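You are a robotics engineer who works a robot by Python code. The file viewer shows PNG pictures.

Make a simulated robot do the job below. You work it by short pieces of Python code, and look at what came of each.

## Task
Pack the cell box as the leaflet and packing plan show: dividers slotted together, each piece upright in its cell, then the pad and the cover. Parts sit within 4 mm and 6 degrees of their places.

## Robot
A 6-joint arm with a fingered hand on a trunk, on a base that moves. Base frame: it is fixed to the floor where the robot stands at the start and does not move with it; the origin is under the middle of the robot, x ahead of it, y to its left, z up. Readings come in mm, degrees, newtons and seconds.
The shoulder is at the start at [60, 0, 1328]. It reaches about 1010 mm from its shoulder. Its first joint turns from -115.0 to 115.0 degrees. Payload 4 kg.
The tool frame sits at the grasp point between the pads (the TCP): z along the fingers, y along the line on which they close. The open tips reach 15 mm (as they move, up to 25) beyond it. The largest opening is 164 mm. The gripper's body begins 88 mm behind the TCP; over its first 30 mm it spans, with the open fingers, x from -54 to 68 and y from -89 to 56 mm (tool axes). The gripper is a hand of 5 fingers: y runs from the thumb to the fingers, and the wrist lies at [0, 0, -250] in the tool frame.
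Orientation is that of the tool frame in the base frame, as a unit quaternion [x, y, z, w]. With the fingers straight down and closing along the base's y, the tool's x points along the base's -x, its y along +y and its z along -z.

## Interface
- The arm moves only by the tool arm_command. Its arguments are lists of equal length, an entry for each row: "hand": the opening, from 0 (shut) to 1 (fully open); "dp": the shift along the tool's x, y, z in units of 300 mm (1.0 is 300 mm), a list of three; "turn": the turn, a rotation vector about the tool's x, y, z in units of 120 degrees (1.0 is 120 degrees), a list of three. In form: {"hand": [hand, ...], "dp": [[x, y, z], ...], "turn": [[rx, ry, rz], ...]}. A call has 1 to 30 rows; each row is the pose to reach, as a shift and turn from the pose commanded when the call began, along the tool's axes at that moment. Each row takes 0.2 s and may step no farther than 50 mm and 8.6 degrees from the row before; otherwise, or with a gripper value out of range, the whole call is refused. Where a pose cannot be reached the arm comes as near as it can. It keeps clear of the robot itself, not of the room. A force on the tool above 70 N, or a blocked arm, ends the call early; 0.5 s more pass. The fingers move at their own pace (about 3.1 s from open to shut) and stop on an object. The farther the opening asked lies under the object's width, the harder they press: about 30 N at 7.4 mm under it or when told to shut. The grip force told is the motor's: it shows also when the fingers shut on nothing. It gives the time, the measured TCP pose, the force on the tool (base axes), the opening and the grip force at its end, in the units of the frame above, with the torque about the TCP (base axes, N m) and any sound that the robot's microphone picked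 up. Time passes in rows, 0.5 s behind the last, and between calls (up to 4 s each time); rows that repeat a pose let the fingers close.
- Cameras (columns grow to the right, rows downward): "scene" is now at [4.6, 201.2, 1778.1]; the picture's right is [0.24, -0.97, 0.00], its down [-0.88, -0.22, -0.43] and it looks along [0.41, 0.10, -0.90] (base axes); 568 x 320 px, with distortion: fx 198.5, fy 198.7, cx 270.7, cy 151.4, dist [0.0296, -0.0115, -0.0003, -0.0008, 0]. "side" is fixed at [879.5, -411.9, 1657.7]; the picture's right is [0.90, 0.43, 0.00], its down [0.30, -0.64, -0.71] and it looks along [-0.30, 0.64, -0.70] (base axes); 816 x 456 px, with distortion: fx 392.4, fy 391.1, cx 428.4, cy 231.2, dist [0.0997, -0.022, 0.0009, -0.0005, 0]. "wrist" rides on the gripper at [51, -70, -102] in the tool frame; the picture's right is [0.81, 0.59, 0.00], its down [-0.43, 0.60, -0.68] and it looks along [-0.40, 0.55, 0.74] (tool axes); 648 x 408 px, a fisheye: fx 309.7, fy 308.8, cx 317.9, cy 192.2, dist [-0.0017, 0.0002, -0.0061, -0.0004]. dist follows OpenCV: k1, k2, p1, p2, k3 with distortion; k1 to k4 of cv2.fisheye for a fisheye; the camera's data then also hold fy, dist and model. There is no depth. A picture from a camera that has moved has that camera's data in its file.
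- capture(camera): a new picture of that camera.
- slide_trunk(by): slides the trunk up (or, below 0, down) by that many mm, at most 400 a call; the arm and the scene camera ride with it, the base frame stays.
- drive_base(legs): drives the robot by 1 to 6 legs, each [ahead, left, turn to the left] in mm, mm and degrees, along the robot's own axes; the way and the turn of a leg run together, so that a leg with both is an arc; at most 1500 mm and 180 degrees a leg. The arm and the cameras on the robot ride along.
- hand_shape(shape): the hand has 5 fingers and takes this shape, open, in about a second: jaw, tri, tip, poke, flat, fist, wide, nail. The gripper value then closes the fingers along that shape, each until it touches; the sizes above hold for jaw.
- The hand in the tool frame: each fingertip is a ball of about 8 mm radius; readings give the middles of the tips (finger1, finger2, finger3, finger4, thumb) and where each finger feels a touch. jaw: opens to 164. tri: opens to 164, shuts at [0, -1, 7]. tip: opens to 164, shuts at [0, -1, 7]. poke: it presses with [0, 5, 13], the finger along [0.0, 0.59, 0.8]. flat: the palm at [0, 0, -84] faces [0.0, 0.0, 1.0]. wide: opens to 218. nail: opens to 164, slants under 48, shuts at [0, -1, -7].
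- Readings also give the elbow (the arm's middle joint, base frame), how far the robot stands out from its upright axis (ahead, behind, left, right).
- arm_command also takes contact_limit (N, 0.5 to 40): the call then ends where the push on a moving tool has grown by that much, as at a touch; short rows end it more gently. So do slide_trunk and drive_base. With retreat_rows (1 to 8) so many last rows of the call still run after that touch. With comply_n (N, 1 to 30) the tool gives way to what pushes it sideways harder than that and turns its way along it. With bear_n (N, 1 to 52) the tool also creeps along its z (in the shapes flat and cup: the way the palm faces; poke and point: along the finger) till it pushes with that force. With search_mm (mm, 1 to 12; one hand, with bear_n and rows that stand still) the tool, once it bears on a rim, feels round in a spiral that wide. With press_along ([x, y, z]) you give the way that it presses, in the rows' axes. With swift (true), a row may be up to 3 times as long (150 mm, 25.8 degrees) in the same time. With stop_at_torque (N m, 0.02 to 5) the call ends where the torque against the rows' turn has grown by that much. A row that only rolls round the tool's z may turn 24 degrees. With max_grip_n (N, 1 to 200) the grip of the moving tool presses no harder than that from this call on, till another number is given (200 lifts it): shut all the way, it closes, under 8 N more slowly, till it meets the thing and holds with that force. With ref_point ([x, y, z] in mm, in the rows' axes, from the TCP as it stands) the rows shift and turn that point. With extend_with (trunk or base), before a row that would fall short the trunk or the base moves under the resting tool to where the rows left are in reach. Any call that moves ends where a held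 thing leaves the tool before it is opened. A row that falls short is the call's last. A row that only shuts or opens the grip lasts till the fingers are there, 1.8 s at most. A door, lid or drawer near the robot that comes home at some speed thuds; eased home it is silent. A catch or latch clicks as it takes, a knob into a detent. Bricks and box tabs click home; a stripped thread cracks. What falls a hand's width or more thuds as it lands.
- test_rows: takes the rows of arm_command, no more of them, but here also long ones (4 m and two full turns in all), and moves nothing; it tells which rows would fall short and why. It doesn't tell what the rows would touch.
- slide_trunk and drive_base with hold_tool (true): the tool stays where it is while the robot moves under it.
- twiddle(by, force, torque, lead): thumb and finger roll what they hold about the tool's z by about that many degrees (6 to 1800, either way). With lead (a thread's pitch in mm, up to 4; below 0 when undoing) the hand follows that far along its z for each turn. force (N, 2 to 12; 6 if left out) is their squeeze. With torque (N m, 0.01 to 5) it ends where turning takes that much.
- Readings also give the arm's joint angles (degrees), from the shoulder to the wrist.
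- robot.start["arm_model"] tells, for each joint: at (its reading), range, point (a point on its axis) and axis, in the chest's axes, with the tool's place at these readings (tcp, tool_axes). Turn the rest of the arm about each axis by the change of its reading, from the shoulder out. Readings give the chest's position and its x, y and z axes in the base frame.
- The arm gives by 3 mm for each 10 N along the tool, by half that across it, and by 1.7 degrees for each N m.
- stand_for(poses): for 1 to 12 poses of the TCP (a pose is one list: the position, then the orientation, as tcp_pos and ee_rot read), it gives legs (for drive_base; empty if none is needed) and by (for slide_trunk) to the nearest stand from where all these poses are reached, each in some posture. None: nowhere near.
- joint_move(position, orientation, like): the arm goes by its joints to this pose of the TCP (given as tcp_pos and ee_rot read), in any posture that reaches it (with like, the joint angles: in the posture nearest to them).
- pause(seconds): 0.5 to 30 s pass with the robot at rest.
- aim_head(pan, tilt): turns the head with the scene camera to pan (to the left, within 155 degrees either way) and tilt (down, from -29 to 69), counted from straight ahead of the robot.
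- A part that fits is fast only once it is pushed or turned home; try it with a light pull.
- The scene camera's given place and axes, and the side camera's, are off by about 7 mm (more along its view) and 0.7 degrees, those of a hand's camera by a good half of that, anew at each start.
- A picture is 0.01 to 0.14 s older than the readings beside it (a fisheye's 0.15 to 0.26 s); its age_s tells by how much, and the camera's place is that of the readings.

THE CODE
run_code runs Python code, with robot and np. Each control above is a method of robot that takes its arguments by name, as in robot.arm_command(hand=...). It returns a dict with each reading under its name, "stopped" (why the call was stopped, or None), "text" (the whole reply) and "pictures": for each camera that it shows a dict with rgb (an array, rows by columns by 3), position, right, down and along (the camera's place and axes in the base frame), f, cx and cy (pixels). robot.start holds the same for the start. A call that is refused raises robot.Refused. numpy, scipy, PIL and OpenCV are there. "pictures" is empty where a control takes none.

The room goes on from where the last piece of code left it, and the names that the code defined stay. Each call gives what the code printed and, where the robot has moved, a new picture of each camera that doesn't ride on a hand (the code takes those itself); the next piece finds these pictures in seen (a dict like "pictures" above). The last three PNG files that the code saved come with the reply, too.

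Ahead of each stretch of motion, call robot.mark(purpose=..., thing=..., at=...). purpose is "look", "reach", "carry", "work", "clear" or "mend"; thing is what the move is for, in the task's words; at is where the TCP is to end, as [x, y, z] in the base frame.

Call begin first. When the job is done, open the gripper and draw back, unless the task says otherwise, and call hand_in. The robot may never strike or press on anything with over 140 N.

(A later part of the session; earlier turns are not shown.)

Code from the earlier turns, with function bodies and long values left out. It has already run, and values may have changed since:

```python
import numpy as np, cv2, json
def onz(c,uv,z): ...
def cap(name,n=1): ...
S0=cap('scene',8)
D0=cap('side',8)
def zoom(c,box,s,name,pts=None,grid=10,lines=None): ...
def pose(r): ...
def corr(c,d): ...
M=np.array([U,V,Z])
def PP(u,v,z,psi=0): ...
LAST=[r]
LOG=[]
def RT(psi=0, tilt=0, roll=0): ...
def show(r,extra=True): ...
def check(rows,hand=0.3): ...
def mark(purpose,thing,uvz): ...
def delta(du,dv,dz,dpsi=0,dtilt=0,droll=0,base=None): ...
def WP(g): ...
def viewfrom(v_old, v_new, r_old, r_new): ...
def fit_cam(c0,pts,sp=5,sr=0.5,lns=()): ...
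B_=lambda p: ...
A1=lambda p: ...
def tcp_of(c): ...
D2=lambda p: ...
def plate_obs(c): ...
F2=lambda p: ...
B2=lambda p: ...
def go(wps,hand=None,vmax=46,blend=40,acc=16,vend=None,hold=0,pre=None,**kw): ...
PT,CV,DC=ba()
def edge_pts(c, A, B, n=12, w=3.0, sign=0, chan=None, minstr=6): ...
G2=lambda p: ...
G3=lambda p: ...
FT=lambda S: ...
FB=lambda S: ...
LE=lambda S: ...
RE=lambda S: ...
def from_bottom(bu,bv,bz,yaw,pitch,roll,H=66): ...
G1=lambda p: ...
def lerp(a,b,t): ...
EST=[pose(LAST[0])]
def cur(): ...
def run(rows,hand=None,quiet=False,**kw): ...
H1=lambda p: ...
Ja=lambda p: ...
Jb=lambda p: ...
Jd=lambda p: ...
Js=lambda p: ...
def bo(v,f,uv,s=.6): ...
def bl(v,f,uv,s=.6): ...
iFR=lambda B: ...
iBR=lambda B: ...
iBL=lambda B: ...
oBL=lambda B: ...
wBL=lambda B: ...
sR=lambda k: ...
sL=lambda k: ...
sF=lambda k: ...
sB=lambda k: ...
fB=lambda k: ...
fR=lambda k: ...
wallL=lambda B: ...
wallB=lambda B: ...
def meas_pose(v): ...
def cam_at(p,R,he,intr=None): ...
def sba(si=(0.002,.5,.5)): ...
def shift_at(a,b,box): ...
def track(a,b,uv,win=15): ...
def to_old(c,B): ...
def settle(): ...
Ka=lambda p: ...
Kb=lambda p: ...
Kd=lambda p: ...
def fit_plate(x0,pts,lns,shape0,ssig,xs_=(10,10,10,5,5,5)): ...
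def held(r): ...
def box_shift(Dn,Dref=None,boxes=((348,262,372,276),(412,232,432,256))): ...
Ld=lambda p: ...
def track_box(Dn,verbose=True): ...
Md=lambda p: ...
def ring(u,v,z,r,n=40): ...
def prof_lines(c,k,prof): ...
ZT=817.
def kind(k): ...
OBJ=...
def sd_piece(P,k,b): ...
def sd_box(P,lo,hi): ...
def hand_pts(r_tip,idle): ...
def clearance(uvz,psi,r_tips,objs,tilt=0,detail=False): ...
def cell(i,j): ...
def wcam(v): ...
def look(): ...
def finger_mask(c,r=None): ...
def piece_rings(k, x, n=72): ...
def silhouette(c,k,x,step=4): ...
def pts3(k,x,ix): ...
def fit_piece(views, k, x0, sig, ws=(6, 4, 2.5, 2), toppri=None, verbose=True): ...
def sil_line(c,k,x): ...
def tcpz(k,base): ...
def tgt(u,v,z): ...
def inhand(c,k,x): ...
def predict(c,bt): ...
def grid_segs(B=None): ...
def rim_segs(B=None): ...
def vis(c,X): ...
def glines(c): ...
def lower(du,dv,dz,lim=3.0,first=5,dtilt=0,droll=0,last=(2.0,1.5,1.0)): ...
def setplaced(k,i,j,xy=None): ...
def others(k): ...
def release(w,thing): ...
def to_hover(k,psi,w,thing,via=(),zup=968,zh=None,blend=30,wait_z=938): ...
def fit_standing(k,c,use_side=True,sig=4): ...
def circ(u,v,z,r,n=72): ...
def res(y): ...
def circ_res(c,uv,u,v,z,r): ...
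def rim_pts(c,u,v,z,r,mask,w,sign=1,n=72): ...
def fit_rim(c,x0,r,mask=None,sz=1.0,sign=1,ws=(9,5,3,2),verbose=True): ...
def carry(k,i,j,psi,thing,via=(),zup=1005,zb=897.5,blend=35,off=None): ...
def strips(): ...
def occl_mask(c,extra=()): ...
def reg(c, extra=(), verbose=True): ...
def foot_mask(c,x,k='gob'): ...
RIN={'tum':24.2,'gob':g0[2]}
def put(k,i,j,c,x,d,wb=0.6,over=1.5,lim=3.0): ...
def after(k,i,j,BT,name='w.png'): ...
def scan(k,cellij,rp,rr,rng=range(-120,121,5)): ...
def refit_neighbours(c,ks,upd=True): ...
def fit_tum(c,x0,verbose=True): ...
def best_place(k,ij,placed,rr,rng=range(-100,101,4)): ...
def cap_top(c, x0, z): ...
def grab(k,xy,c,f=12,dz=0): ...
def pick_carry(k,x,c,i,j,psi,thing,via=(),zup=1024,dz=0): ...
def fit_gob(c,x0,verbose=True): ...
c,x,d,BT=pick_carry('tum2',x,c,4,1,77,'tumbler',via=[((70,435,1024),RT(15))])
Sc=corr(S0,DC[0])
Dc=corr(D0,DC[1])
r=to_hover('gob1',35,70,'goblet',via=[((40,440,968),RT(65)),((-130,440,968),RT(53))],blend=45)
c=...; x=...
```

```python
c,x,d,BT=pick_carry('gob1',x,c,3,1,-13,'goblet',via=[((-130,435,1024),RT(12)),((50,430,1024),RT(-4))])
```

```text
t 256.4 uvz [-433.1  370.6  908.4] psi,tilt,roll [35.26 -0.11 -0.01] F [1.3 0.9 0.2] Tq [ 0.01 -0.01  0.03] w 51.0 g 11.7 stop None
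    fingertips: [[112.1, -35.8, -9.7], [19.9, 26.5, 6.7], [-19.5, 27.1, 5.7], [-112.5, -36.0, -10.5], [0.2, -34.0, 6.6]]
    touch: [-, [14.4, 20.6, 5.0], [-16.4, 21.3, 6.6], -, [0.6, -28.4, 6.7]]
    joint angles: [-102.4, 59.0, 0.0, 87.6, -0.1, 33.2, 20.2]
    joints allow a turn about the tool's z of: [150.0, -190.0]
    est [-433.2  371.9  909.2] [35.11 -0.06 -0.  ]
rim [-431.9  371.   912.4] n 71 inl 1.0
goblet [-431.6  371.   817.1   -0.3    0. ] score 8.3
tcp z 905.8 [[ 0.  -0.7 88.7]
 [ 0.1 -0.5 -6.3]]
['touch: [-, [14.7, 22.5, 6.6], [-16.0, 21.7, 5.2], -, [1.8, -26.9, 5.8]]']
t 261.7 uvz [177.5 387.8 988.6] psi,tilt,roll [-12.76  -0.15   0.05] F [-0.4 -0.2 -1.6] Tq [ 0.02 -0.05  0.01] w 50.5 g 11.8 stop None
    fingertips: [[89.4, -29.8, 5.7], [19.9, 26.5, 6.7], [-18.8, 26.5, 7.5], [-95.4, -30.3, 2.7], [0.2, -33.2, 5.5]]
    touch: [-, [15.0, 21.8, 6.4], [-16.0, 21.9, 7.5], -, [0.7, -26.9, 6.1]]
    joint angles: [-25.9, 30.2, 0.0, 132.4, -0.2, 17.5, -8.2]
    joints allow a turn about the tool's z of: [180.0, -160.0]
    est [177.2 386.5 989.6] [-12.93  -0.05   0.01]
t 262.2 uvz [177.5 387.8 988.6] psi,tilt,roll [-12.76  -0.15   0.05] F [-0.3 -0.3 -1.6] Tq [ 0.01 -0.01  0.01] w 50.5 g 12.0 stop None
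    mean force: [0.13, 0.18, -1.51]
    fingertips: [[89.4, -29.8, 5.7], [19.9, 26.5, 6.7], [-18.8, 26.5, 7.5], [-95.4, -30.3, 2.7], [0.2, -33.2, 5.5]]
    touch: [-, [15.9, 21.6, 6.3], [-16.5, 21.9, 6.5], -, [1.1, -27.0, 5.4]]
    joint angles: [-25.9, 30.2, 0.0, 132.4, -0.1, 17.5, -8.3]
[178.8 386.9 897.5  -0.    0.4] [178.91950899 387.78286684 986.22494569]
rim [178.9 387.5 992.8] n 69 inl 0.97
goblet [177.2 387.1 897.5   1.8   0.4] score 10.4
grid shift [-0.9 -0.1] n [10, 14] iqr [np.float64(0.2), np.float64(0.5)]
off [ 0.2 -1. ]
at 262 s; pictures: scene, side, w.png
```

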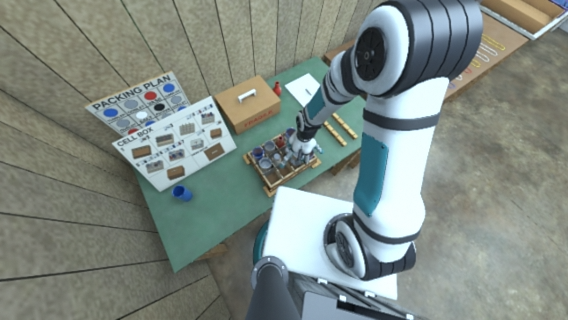

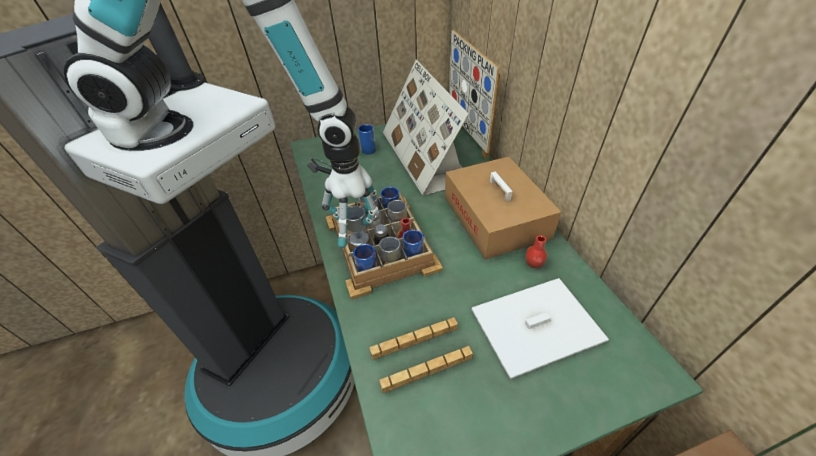

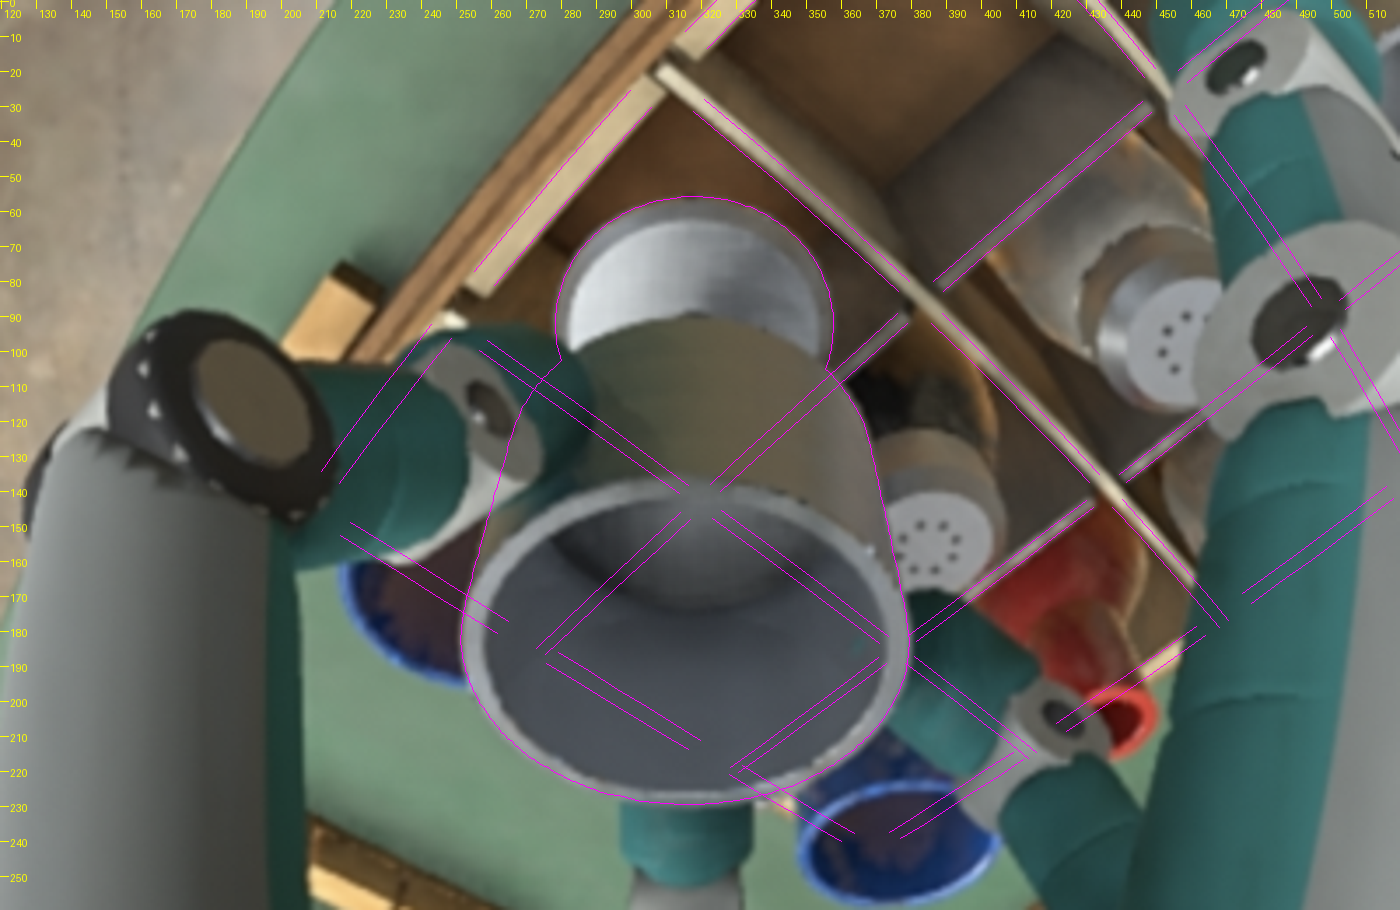

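```python
print(check([delta(0,-1,-40),delta(0,-1,-76)]))
r=put('gob1',3,1,c,x,d,over=1.3)
c=after('gob1',3,1,BT)
setplaced('gob1',3,1)
print([(psi,clearance((*OBJ['tum1'][:2],tcpz('tum1',ZT)),psi,[35.5,42],others('tum1'))) for psi in (-20,-13,0)])
```

```text
every row is in reach
shift [-0.5 -1.2] [-0.3 -0.9] -76.9
t 266.1 uvz [177.2 383.3 913.7] psi,tilt,roll [-12.76  -0.11   0.2 ] F [ 0.1  0.1 -0.8] Tq [-0.03 -0.01  0.02] w 50.3 g 12.0 stop None
    fingertips: [[89.4, -29.8, 5.7], [19.9, 26.5, 6.7], [-18.8, 26.5, 7.5], [-95.4, -30.3, 2.7], [0.4, -32.2, 5.0]]
    touch: [-, [14.6, 21.2, 5.0], [-15.8, 22.1, 7.3], -, [1.1, -26.4, 5.3]]
    joint angles: [-25.7, 43.1, 0.0, 128.5, -0.3, 8.4, -8.3]
    joints allow a turn about the tool's z of: [180.0, -160.0]
    est [177.  384.9 913.1] [-12.88  -0.06   0.07]
t 266.6 uvz [177.6 384.6 912.6] psi,tilt,roll [-12.76  -0.15   0.05] F [-0.  -0.1 -0.6] Tq [ 0.    0.   -0.03] w 50.3 g 11.9 stop None
    mean force: [0.08, -0.37, -0.91]
    fingertips: [[89.4, -29.8, 5.7], [19.9, 26.5, 6.7], [-18.8, 26.5, 7.5], [-95.4, -30.3, 2.7], [0.4, -32.2, 5.0]]
    touch: [-, [15.3, 21.8, 6.0], [-15.5, 22.0, 6.6], -, [0.7, -27.3, 5.8]]
    joint angles: [-25.8, 43.2, 0.0, 128.4, -0.4, 8.4, -8.1]
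grid shift [-1.  -0.6] n [4, 7] iqr [np.float64(0.2), np.float64(0.4)]
pred [177.2 384.4 822.4   1.6   0.4] bottom off [-0.  -1.2]
rim [178.7 385.  917.6] n 69 inl 1.0
top off centre [ 1.5 -0.6]
[(-20, (np.float64(63.536243612872624), 'leaflet')), (-13, (np.float64(65.0220750625378), 'leaflet')), (0, (np.float64(69.0864764530669), 'leaflet'))]
at 267 s; pictures: scene, side, w.png
```

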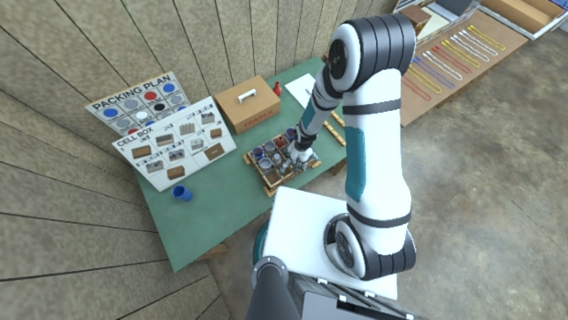

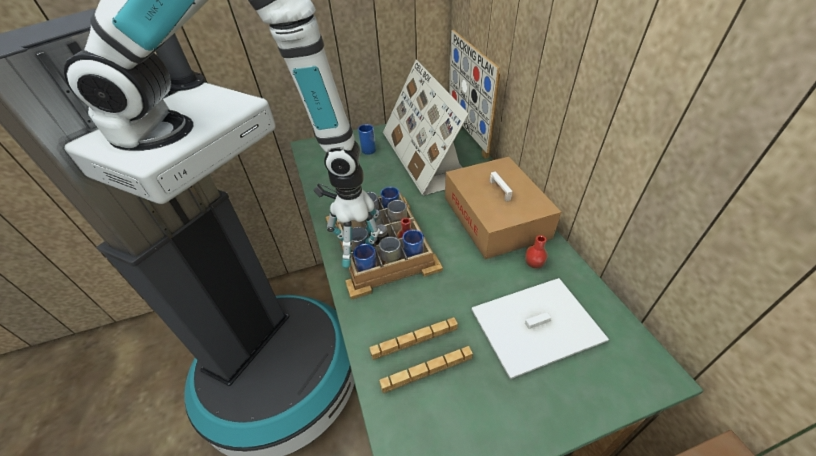

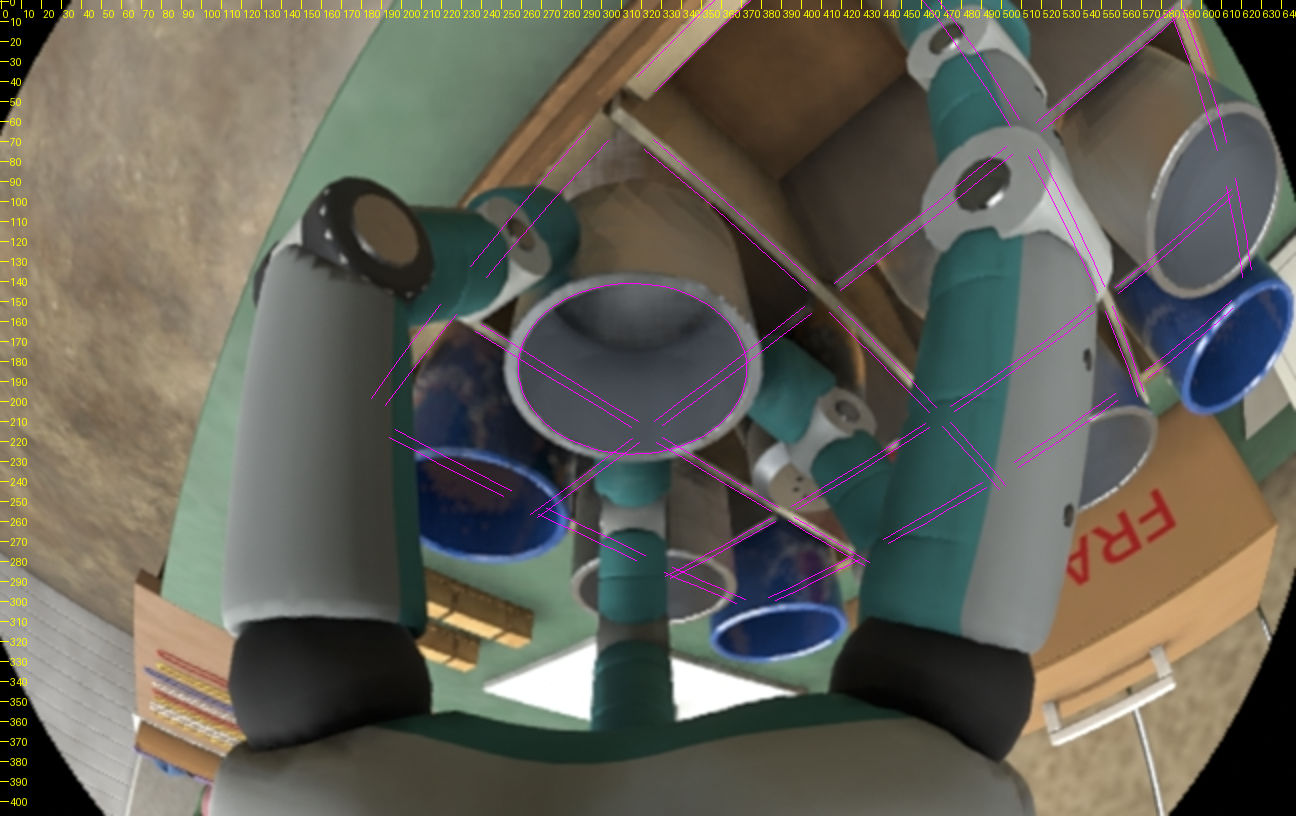

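```python
r=release(62,'goblet'); show(r)
r=to_hover('tum1',-13,70,'tumbler',via=[((40,440,968),RT(-13))],blend=45)
if r:
    c=look(); print(M@c['tcp'][0]); o=OBJ['tum1']; y=fit_rim(c,[o[0],o[1],912.3],RIN['tum'],sz=0.6); x=np.array([y[0],y[1],ZT,0,0])
    zoom(c,(0,0,648,408),2,'w.png',lines=[sil_line(c,'tum1',x)])
```

```text
t 268.1 uvz [177.9 384.5 912.7] psi,tilt,roll [-12.76  -0.15   0.05] F [-0.6 -0.2 -0.6] Tq [ 0.01 -0.01 -0.01] w 61.3 g 0.1 stop None
    mean force: [-0.09, 0.08, -0.26]
    fingertips: [[109.7, -36.5, -7.2], [22.9, 30.6, 5.8], [-23.3, 32.0, 7.7], [-107.5, -35.2, -6.7], [-0.3, -38.8, 7.6]]
    joint angles: [-25.8, 43.2, 0.0, 128.4, -0.3, 8.4, -8.2]
    joints allow a turn about the tool's z of: [180.0, -160.0]
t 272.2 uvz [-341.4  551.9  937.4] psi,tilt,roll [-13.42   0.     0.  ] F [0.7 0.3 0. ] Tq [ 0.01 -0.04  0.  ] w 70.3 g 0.0 stop None
    fingertips: [[110.5, -36.2, -9.7], [24.0, 34.8, 6.2], [-25.1, 34.9, 5.9], [-112.3, -36.0, -10.7], [-0.4, -42.9, 6.9]]
    joint angles: [-84.0, 62.3, 0.0, 74.5, 0.0, 43.1, 50.3]
    joints allow a turn about the tool's z of: [120.0, -220.0]
    est [-340.3  551.3  935.4] [-13.13   0.     0.  ]
[-339.31982312  552.71656373  935.45968179]
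rim [-339.   550.2  912.2] n 72 inl 1.0
at 273 s; pictures: scene, side, w.png
```

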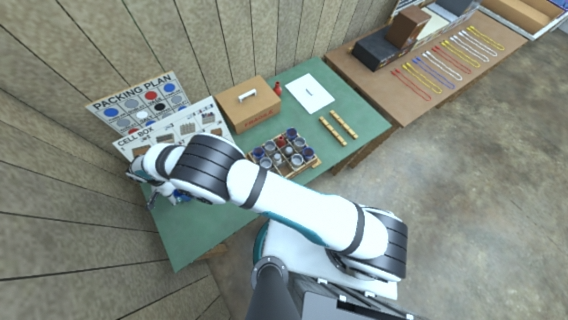

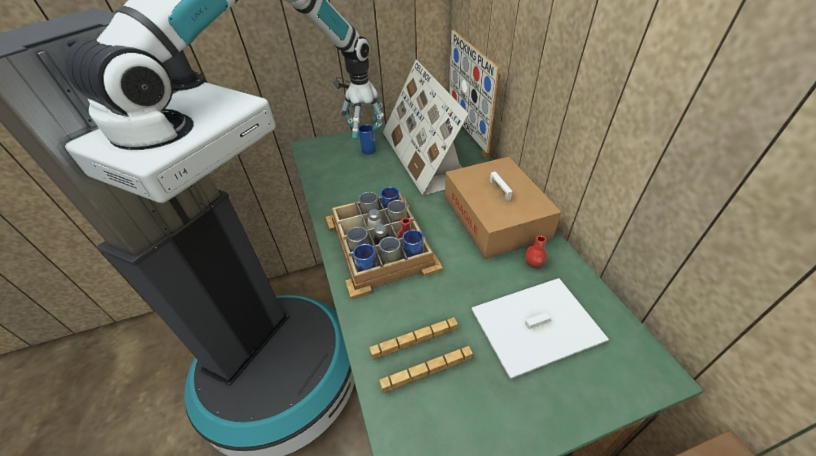

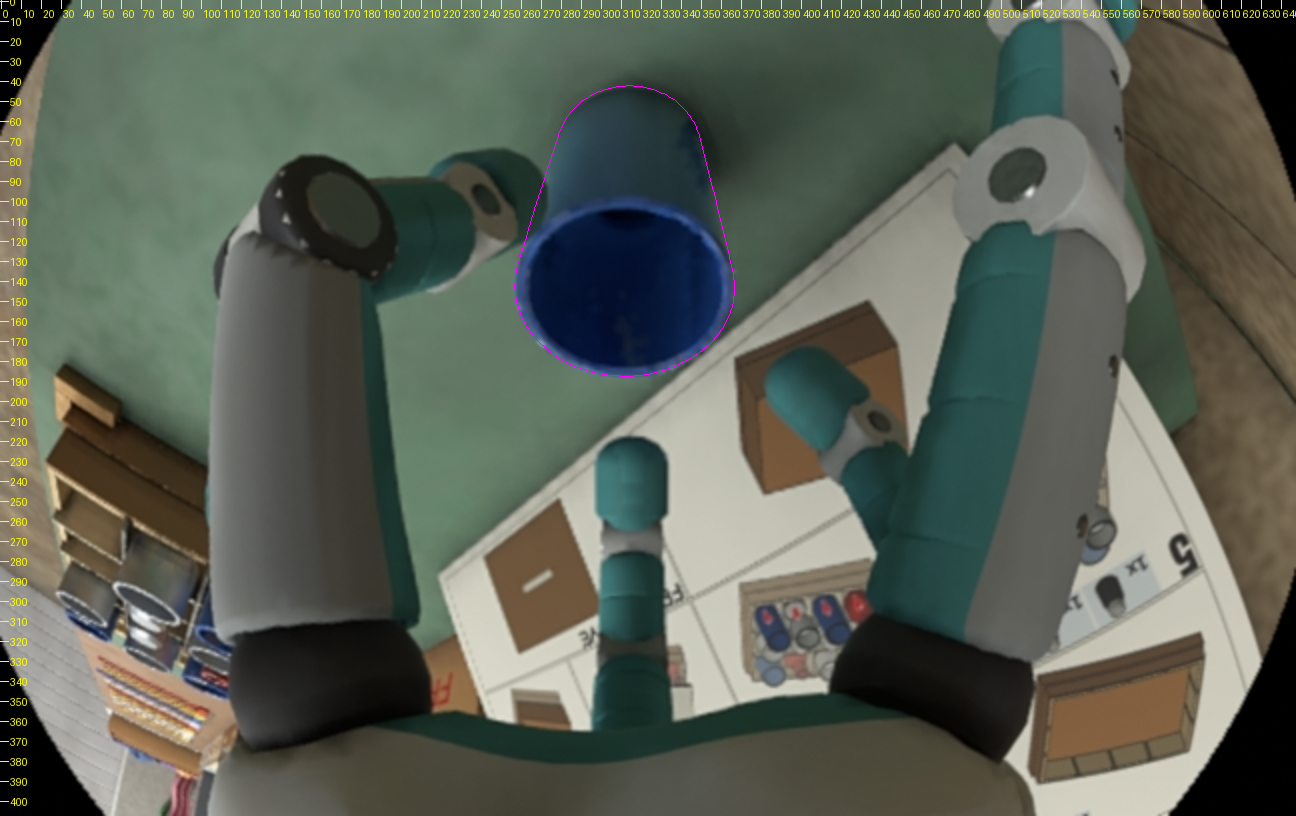

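```python
c,x,d,BT=pick_carry('tum1',x,c,2,1,-13,'tumbler',via=[((20,432,1024),RT(-13))])
if d is not None: print(check([delta(0,0,-40),delta(0,0,-76)]))
```

```text
t 275.0 uvz [-341.   551.2  909.3] psi,tilt,roll [-13.42   0.     0.  ] F [ 0.7  1.  -0.7] Tq [-0.   -0.01 -0.04] w 50.5 g 12.2 stop None
    fingertips: [[110.5, -36.2, -9.7], [19.7, 27.5, 6.5], [-18.0, 26.4, 7.1], [-112.3, -36.0, -10.7], [0.3, -34.5, 6.9]]
    touch: [-, [16.5, 19.4, 7.0], [-13.3, 21.0, 7.0], -, [-0.4, -28.0, 6.9]]
    joint angles: [-84.0, 65.5, 0.0, 72.9, 0.0, 41.4, 50.3]
    joints allow a turn about the tool's z of: [120.0, -220.0]
    est [-340.2  550.4  909.1] [-13.22   0.     0.  ]
rim [-340.1  550.3  911.6] n 71 inl 0.99
tum bottom [-339.5  550.7  816.4] top offset [-0.6 -0.4] n [49] inl 0.98 sd [0.1 0.1 0.1 0.1 0.1]
tcp z 907.2 [[-0.2 -0.8 90.4]
 [ 0.3 -1.3 -4.6]]
['touch: [-, [15.9, 21.0, 5.8], [-14.2, 20.9, 6.5], -, [-0.3, -26.9, 6.0]]']
t 279.8 uvz [112.7 387.5 985.8] psi,tilt,roll [-12.76   0.05   0.15] F [ 0.7 -1.  -1. ] Tq [-0.01  0.02  0.02] w 48.8 g 12.0 stop None
    fingertips: [[90.0, -29.3, 5.2], [18.5, 25.2, 6.5], [-17.9, 25.1, 6.7], [-90.5, -29.5, 4.2], [0.3, -32.5, 7.2]]
    touch: [-, [15.9, 20.0, 6.2], [-14.9, 19.5, 6.9], -, [-1.2, -28.3, 6.7]]
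    joint angles: [-35.7, 29.2, 0.0, 135.4, 0.1, 15.4, 1.3]
    joints allow a turn about the tool's z of: [170.0, -170.0]
    est [111.6 386.8 988.8] [-12.93   0.01   0.05]
t 280.3 uvz [112.8 387.4 985.8] psi,tilt,roll [-12.76   0.05   0.15] F [ 0.9  0.  -1.5] Tq [ 0.02 -0.01  0.  ] w 48.8 g 12.3 stop None
    mean force: [-0.07, -0.19, -1.17]
    fingertips: [[90.0, -29.3, 5.2], [18.5, 25.2, 6.5], [-17.9, 25.1, 6.7], [-90.5, -29.5, 4.2], [0.3, -32.5, 7.2]]
    touch: [-, [15.5, 19.9, 5.5], [-15.3, 20.7, 6.6], -, [-0.3, -28.1, 6.9]]
    joint angles: [-35.7, 29.2, 0.0, 135.4, 0.2, 15.4, 1.3]
[114.4 386.4 893.   -0.5  -0.2] [114.43701473 387.41254454 983.40893253]
rim [113.9 385.9 987.6] n 72 inl 0.99
tum bottom [114.4 386.3 892.3] top offset [-0.6 -0.3] n [52] inl 1.0 sd [0.1 0.1 0.1 0.1 0.1]
grid shift [-0.2 -0.3] n [9, 10] iqr [np.float64(0.1), np.float64(0.2)]
off [-2.5 -0.1]
every row is in reach
at 280 s; pictures: scene, side, w.png
```

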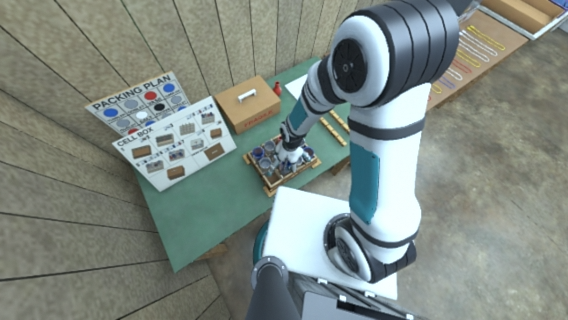

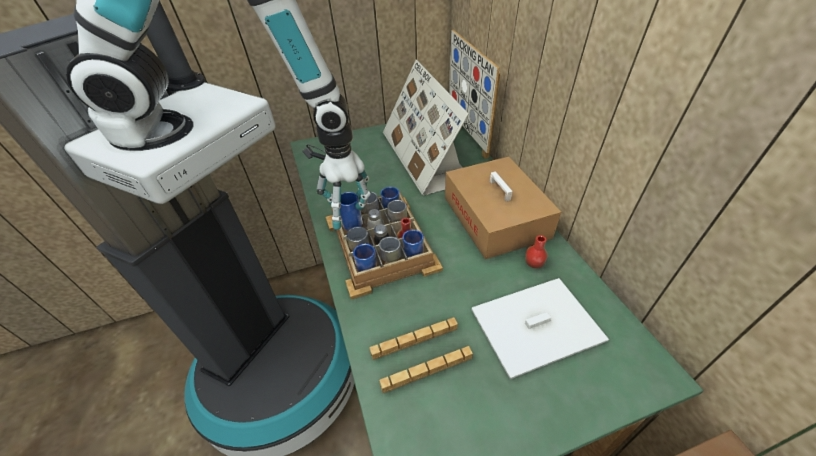

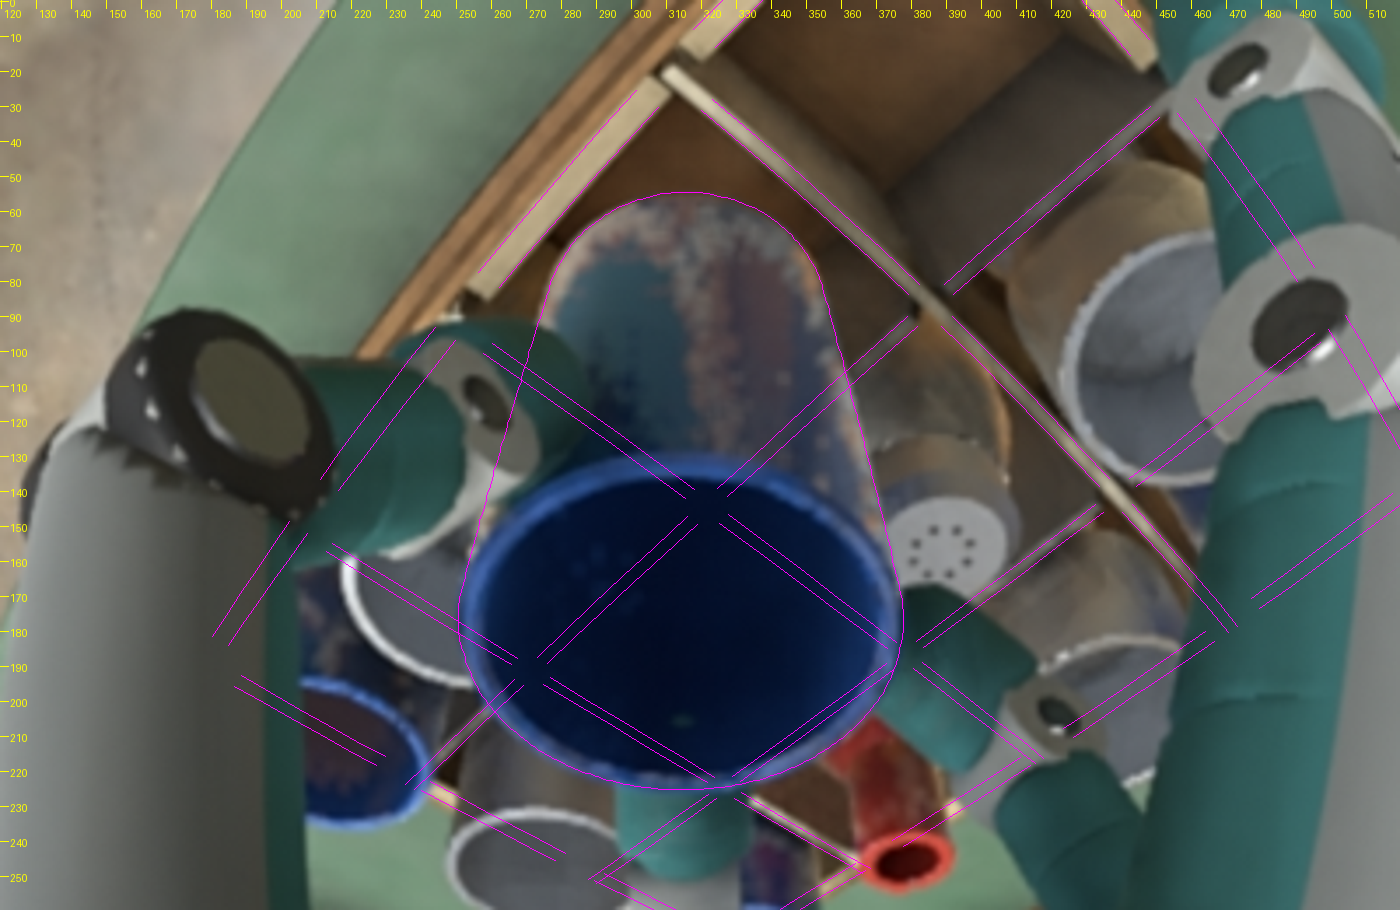

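```python
r=put('tum1',2,1,c,x,d,over=1.0)
c=after('tum1',2,1,BT)
setplaced('tum1',2,1)
scan('vase2',(1,1),[20.3,27],[20.3,24.5],range(-120,121,4))
```

```text
shift [-2.3 -0. ] [-1.2 -0.2] -73.1
t 284.0 uvz [111.6 385.8 917.3] psi,tilt,roll [-12.76   0.05   0.15] F [ 0.6  0.3 -2. ] Tq [-0.02 -0.04 -0.02] w 49.2 g 12.0 stop None
    fingertips: [[90.0, -29.3, 5.2], [18.5, 25.2, 6.5], [-17.9, 25.1, 6.7], [-90.5, -29.5, 4.2], [-0.2, -33.6, 6.2]]
    touch: [-, [17.1, 20.2, 5.9], [-15.2, 20.3, 7.4], -, [-0.7, -27.1, 5.7]]
    joint angles: [-35.9, 41.8, 0.0, 131.4, 0.3, 6.9, 1.3]
    joints allow a turn about the tool's z of: [170.0, -170.0]
    est [110.4 386.6 915.7] [-12.93   0.01   0.05]
t 284.5 uvz [111.6 385.8 917.4] psi,tilt,roll [-12.76   0.05   0.15] F [-0.9 -0.3 -0.4] Tq [-0.02 -0.01 -0.01] w 49.2 g 11.8 stop None
    mean force: [0.22, 0.3, -1.27]
    fingertips: [[90.0, -29.3, 5.2], [18.5, 25.2, 6.5], [-17.9, 25.1, 6.7], [-90.5, -29.5, 4.2], [-0.2, -33.6, 6.2]]
    touch: [-, [17.3, 19.9, 5.2], [-14.7, 20.5, 6.9], -, [-1.0, -27.9, 6.7]]
    joint angles: [-35.9, 41.8, 0.0, 131.4, 0.3, 6.9, 1.3]
grid shift [-0.5 -1. ] n [5, 6] iqr [np.float64(0.1), np.float64(0.4)]
pred [112.9 385.4 824.7  -0.6  -0.4] bottom off [1.2 0. ]
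rim [112.2 385.  919.7] n 72 inl 1.0
top off centre [ 0.5 -0.4]
pick  -96:2cr -92:8cr -88:8cr -84:4cr 48:2cr 52:8cr 56:8cr 60:8cr 64:9cr 68:9cr 72:10cr 76:11cr 80:12cr 84:13cr 88:15cr 92:15cr 96:13cr 100:12cr 104:11cr 108:10cr 112:9cr 116:9cr 120:8cr
place -84:1.0g2 -80:2.6t1 -76:1.1t1 -12:2.0g2 -8:2.6t1
at 284 s; pictures: scene, side, w.png
```

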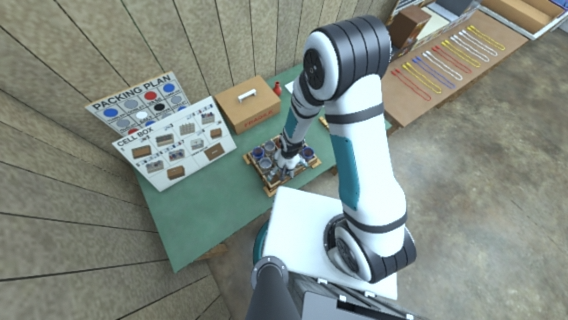

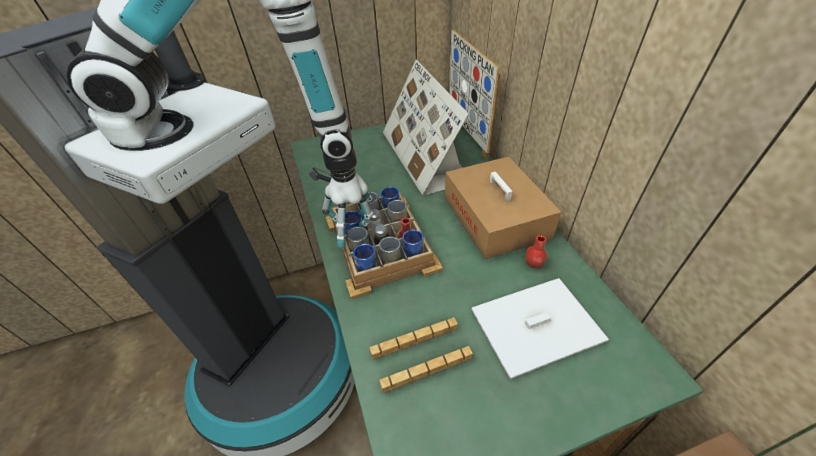

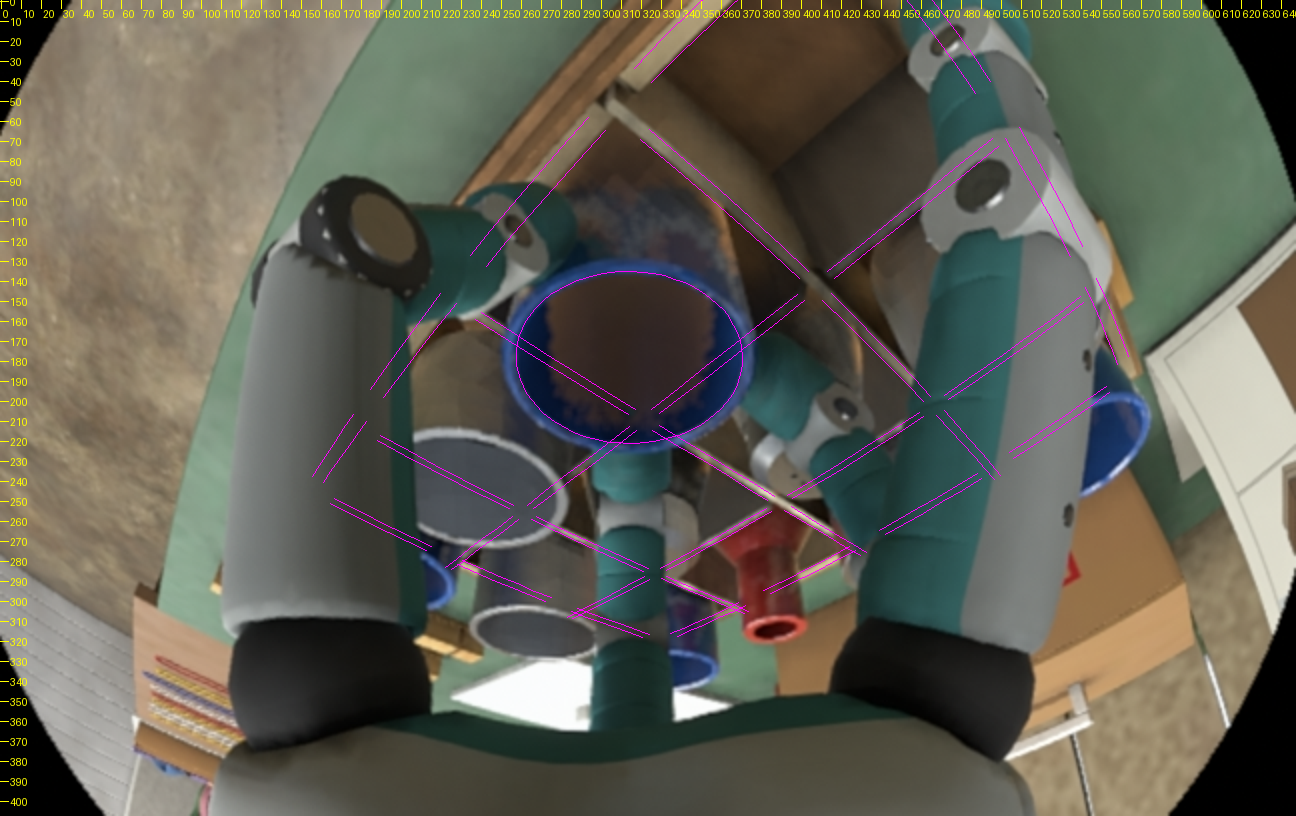

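```python
print(robot.start['arm_model'])
poses=[PP(372.6,826.5,910,57),PP(372.6,826.5,1020,57),PP(46,386.7,915,-9),PP(46,386.7,1020,-9),PP(541,724,838,90),PP(145,452,940,0),PP(169.5,817,955,0),PP(169.5,817,1100,0),PP(145,452,1100,0)]
for ps in (poses,poses[:2]+poses[4:],poses[:4]):
    r_=robot.stand_for(poses=ps); print(r_['text'].split('\n')[:3])
Dc=corr(D0,DC[1]); Sc=corr(S0,DC[0])
for uv,z in [((703,391),817),((560,236),817),((620,303),817)]: print(uv,(M@onz(Dc,np.array([uv],float),z)[0]).round())
for uv,z in [((318,57),817),((270,78),817),((391,125),817)]: print(uv,(M@onz(Sc,np.array([uv],float),z)[0]).round())
D=cap('side',8); zoom(D,(440,120,816,456),3,'s.png'); zoom(S0,(200,20,400,150),6,'s2.png')
```

```text
{'at': [25.18, 15.9, 0.0, 118.94, -0.01, 45.17, -115.18], 'range': [[-112.0, 112.0], [-18.0, 155.0], [0.0, 0.0], [2.0, 147.0], [-164.0, 164.0], [-81.0, 81.0], [-172.0, 172.0]], 'point': [[58.7, -0.3, -99.6], [58.6, -0.3, 0.4], [84.7, -12.6, 102.2], [179.6, -57.4, 329.1], [287.6, -108.1, 265.6], [464.2, -191.0, 72.0], [464.2, -191.0, 2.0]], 'axis': [[0.001, 0.0002, -1.0], [0.4255, 0.9049, 0.0006], [0.0, 0.0, 0.0], [0.4255, 0.9049, 0.0006], [0.6425, -0.3016, -0.7044], [0.4254, 0.905, 0.0005], [0.001, 0.0001, -1.0]], 'slides': [False, False, False, False, False, False, False], 'tcp': [464.4, -191.0, -178.0], 'tool_axes': [[-1.0, 0.0, -0.001], [0.0, 1.0, 0.0001], [0.001, 0.0001, -1.0]]}
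['legs: [[375.0, -75.0, 0.0], [0.0, 0.0, 15.0]]', 'by: 100.0']
['legs: [[375.0, -75.0, 0.0], [0.0, 0.0, 15.0]]', 'by: 100.0']
['legs: [[375.0, -75.0, 0.0], [0.0, 0.0, 15.0]]', 'by: 0.0']
(703, 391) [795. 953. 817.]
(560, 236) [314. 951. 817.]
(620, 303) [564. 949. 817.]
(318, 57) [790. 933. 817.]
(270, 78) [413. 955. 817.]
(391, 125) [786. 283. 817.]
at 284 s; pictures: scene, side, s.png, s2.png
```

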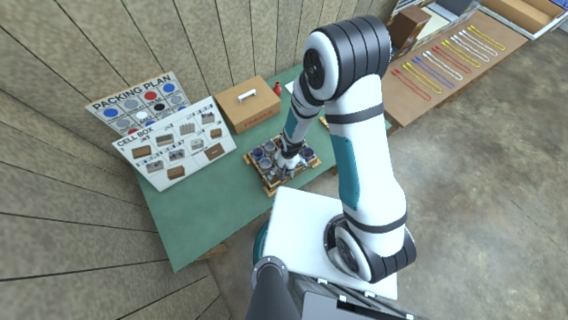

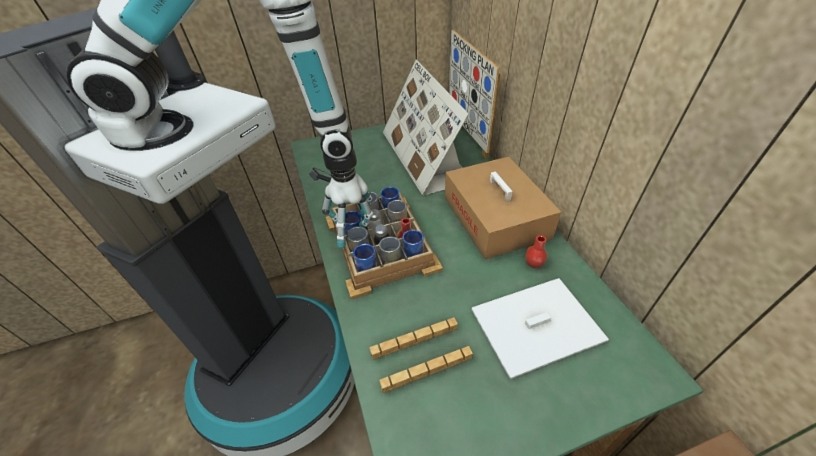

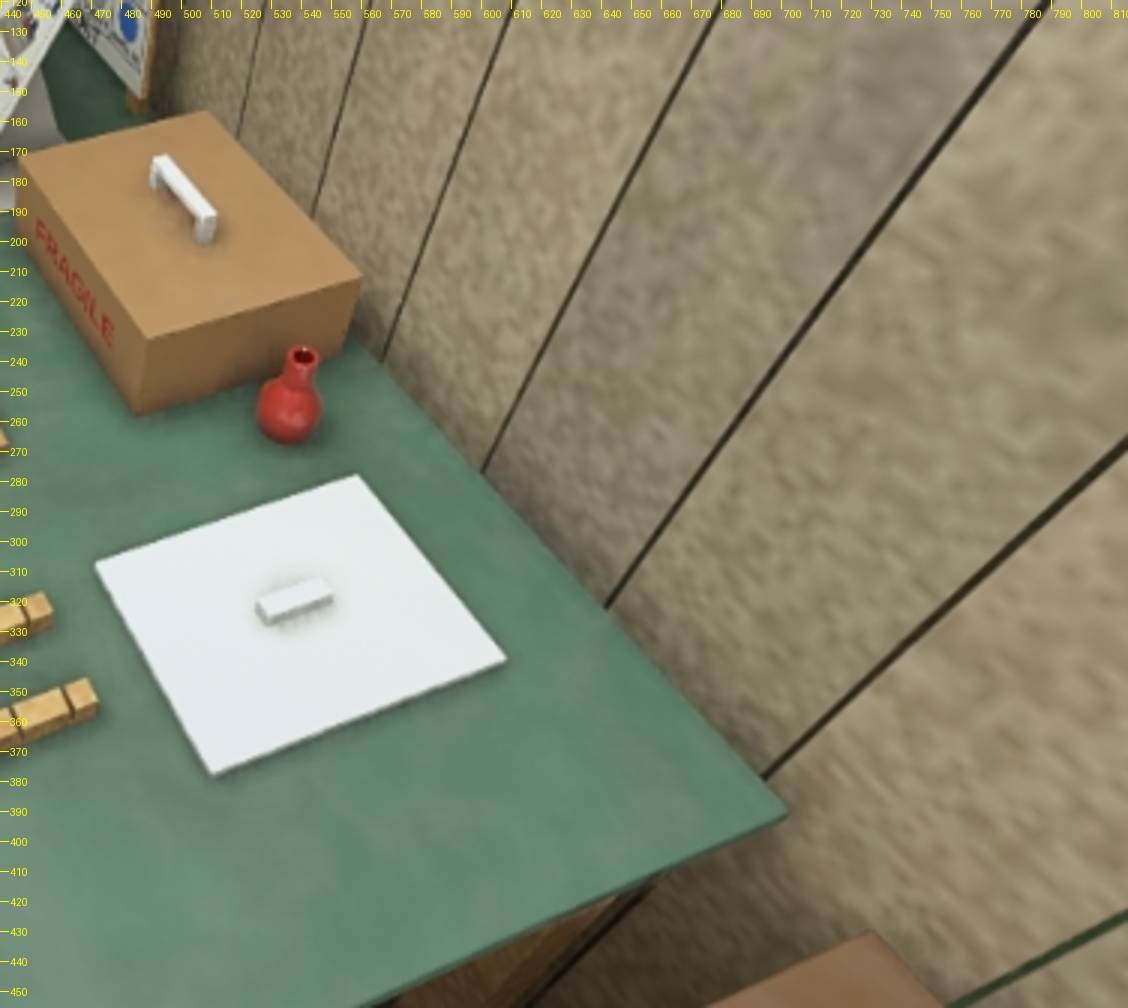

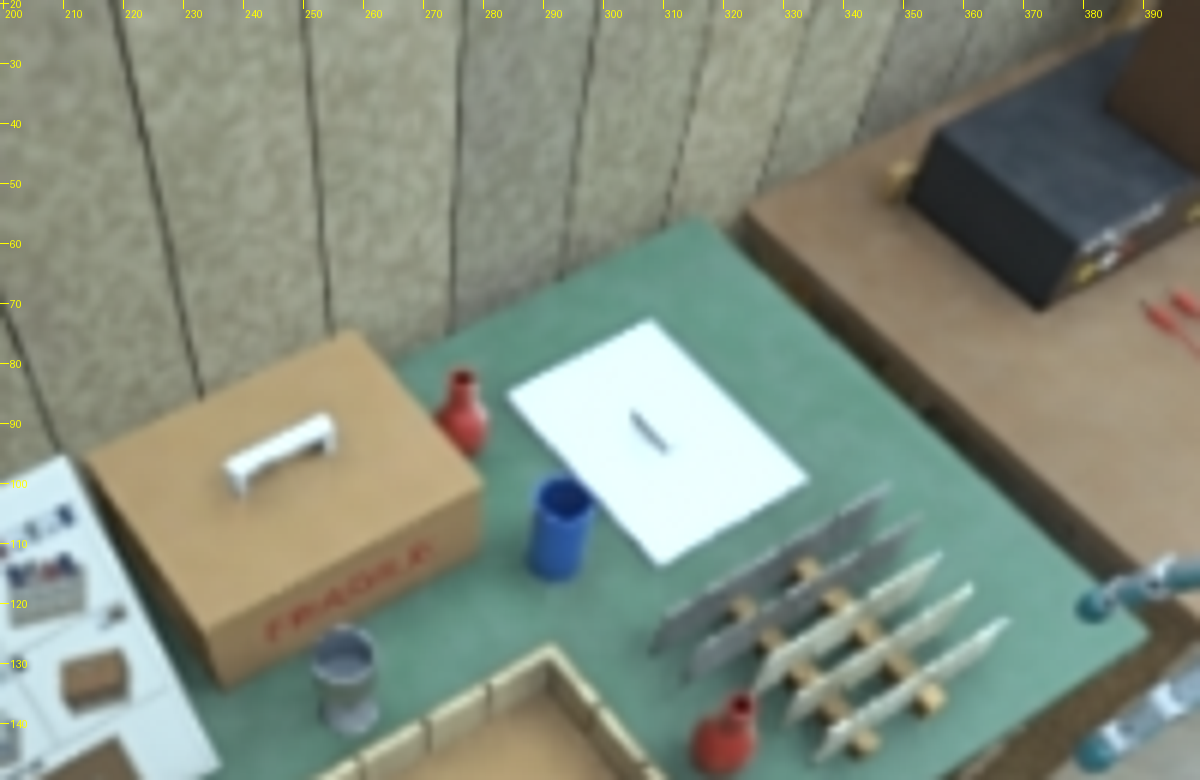

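```python
r=run([delta(-0.3,0,-1.4),delta(-0.4,0,-2.5)],contact_limit=3)
r=release(62,'tumbler'); show(r)
p=M@cur()[0]; r=go([((p[0],p[1],985),cur()[1])],hand=lambda q,i,n:(62 if (M@q)[2]<945 else 40)/164)
D=cap('side',8); dbox=track_box(D)
mark('reach','vase',tgt(372.6,826.5,911))
r=robot.drive_base(legs=[[199.4,-238.6,47.0]])
EST[0]=pose(r); LAST[0]=r; LOG.append({k:v for k,v in r.items() if k!='pictures'}); print(r['text'])
print(M@np.array([*r['robot x, y, heading'][:2],0]))
c=look(); d=reg(c); show(LAST[0],False)
zoom(c,(0,0,648,408),2,'w.png',lines=glines(c))
```

```text
t 285.6 uvz [112.8 386.8 914.1] psi,tilt,roll [-12.76   0.05   0.15] F [-0.2  1.  -0.3] Tq [-0.01 -0.02 -0.01] w 49.4 g 11.8 stop stopped in row 2: the force on the tool changed by as much as was asked; the commanded pose now lies on the row's line, as far along as the tool got
    fingertips: [[90.0, -29.3, 5.2], [18.5, 25.2, 6.5], [-17.9, 25.1, 6.7], [-90.5, -29.5, 4.2], [-0.2, -33.6, 6.2]]
    touch: [-, [16.9, 20.5, 5.4], [-15.4, 20.5, 6.0], -, [-0.4, -28.1, 6.9]]
    joint angles: [-35.8, 42.3, 0.0, 131.2, 0.4, 6.6, 1.1]
    joints allow a turn about the tool's z of: [170.0, -180.0]
    stopped in row 2: the force on the tool changed by as much as was asked; the commanded pose now lies on the row's line, as far along as the tool got
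    est [111.  386.7 914.5] [-12.88   0.02   0.08]
t 287.1 uvz [113.  386.8 914.2] psi,tilt,roll [-12.76   0.05   0.15] F [-0.9  0.2  0.1] Tq [0.02 0.03 0.01] w 60.6 g 0.0 stop None
    mean force: [-0.1, 0.1, -0.08]
    fingertips: [[111.2, -35.9, -9.3], [23.4, 32.0, 6.6], [-23.0, 31.0, 6.7], [-111.1, -36.0, -8.8], [-0.6, -39.3, 7.1]]
    joint angles: [-35.8, 42.3, 0.0, 131.2, 0.3, 6.6, 1.2]
    joints allow a turn about the tool's z of: [170.0, -180.0]
t 288.4 uvz [111.3 385.9 983.6] psi,tilt,roll [-12.76   0.05   0.15] F [ 0.3 -0.2 -0.2] Tq [ 0.03 -0.    0.01] w 41.1 g 0.0 stop None
    fingertips: [[109.2, -35.9, -8.7], [17.0, 22.2, 6.7], [-15.9, 21.6, 7.0], [-112.4, -36.5, -10.1], [0.1, -26.0, 5.5]]
    joint angles: [-35.9, 29.5, 0.0, 135.4, 0.1, 15.1, 1.4]
    joints allow a turn about the tool's z of: [170.0, -170.0]
    est [111.5 386.4 984.6] [-12.81   0.04   0.12]
box shift [ 1.82  0.77 -0.03  1.16] inliers 0.23
time: 291.1
tcp_pos: [342.9, 262.3, 984.8]
ee_rot: [0.07, 0.998, -0.002, 0.001]
force: [-0.8, -0.3, -1.3]
ft_torque: [-0.01, -0.02, 0.01]
width: 40.3
grasp_force: 0.0
shape: tri
fingertips: [[113.3, -37.2, -10.7], [17.0, 22.2, 6.7], [-15.9, 21.6, 7.0], [-112.1, -36.6, -10.5], [0.4, -27.8, 6.4]]
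joint angles: [-36.0, 29.5, 0.0, 135.4, 0.0, 15.2, 1.6]
elbow: [329.0, 117.2, 1615.2]
trunk travel left (down, up): [-856.0, 134.0]
robot x, y, heading: [265.4, -131.1, 47.7]
stands out: [414.0, 331.0, 309.0, 308.0]
chest position: [263.6, -129.9, 1327.8]
chest axes: [[0.6728, 0.7399, -0.0005], [-0.7399, 0.6727, -0.0022], [-0.0013, 0.0018, 1.0]]
head pan, tilt: [13.8, 64.7]
[283.60372031  84.8133234    0.        ]
grid shift [-0.8  0.1] n [16, 8] iqr [np.float64(0.4), np.float64(0.4)]
t 291.6 uvz [ 73.  426.8 984.4] psi,tilt,roll [34.8  -0.02  0.23] F [-0.5  0.9  0.4] Tq [0. 0. 0.] w 40.3 g 0.0 stop None
at 292 s; pictures: scene, side, w.png
```

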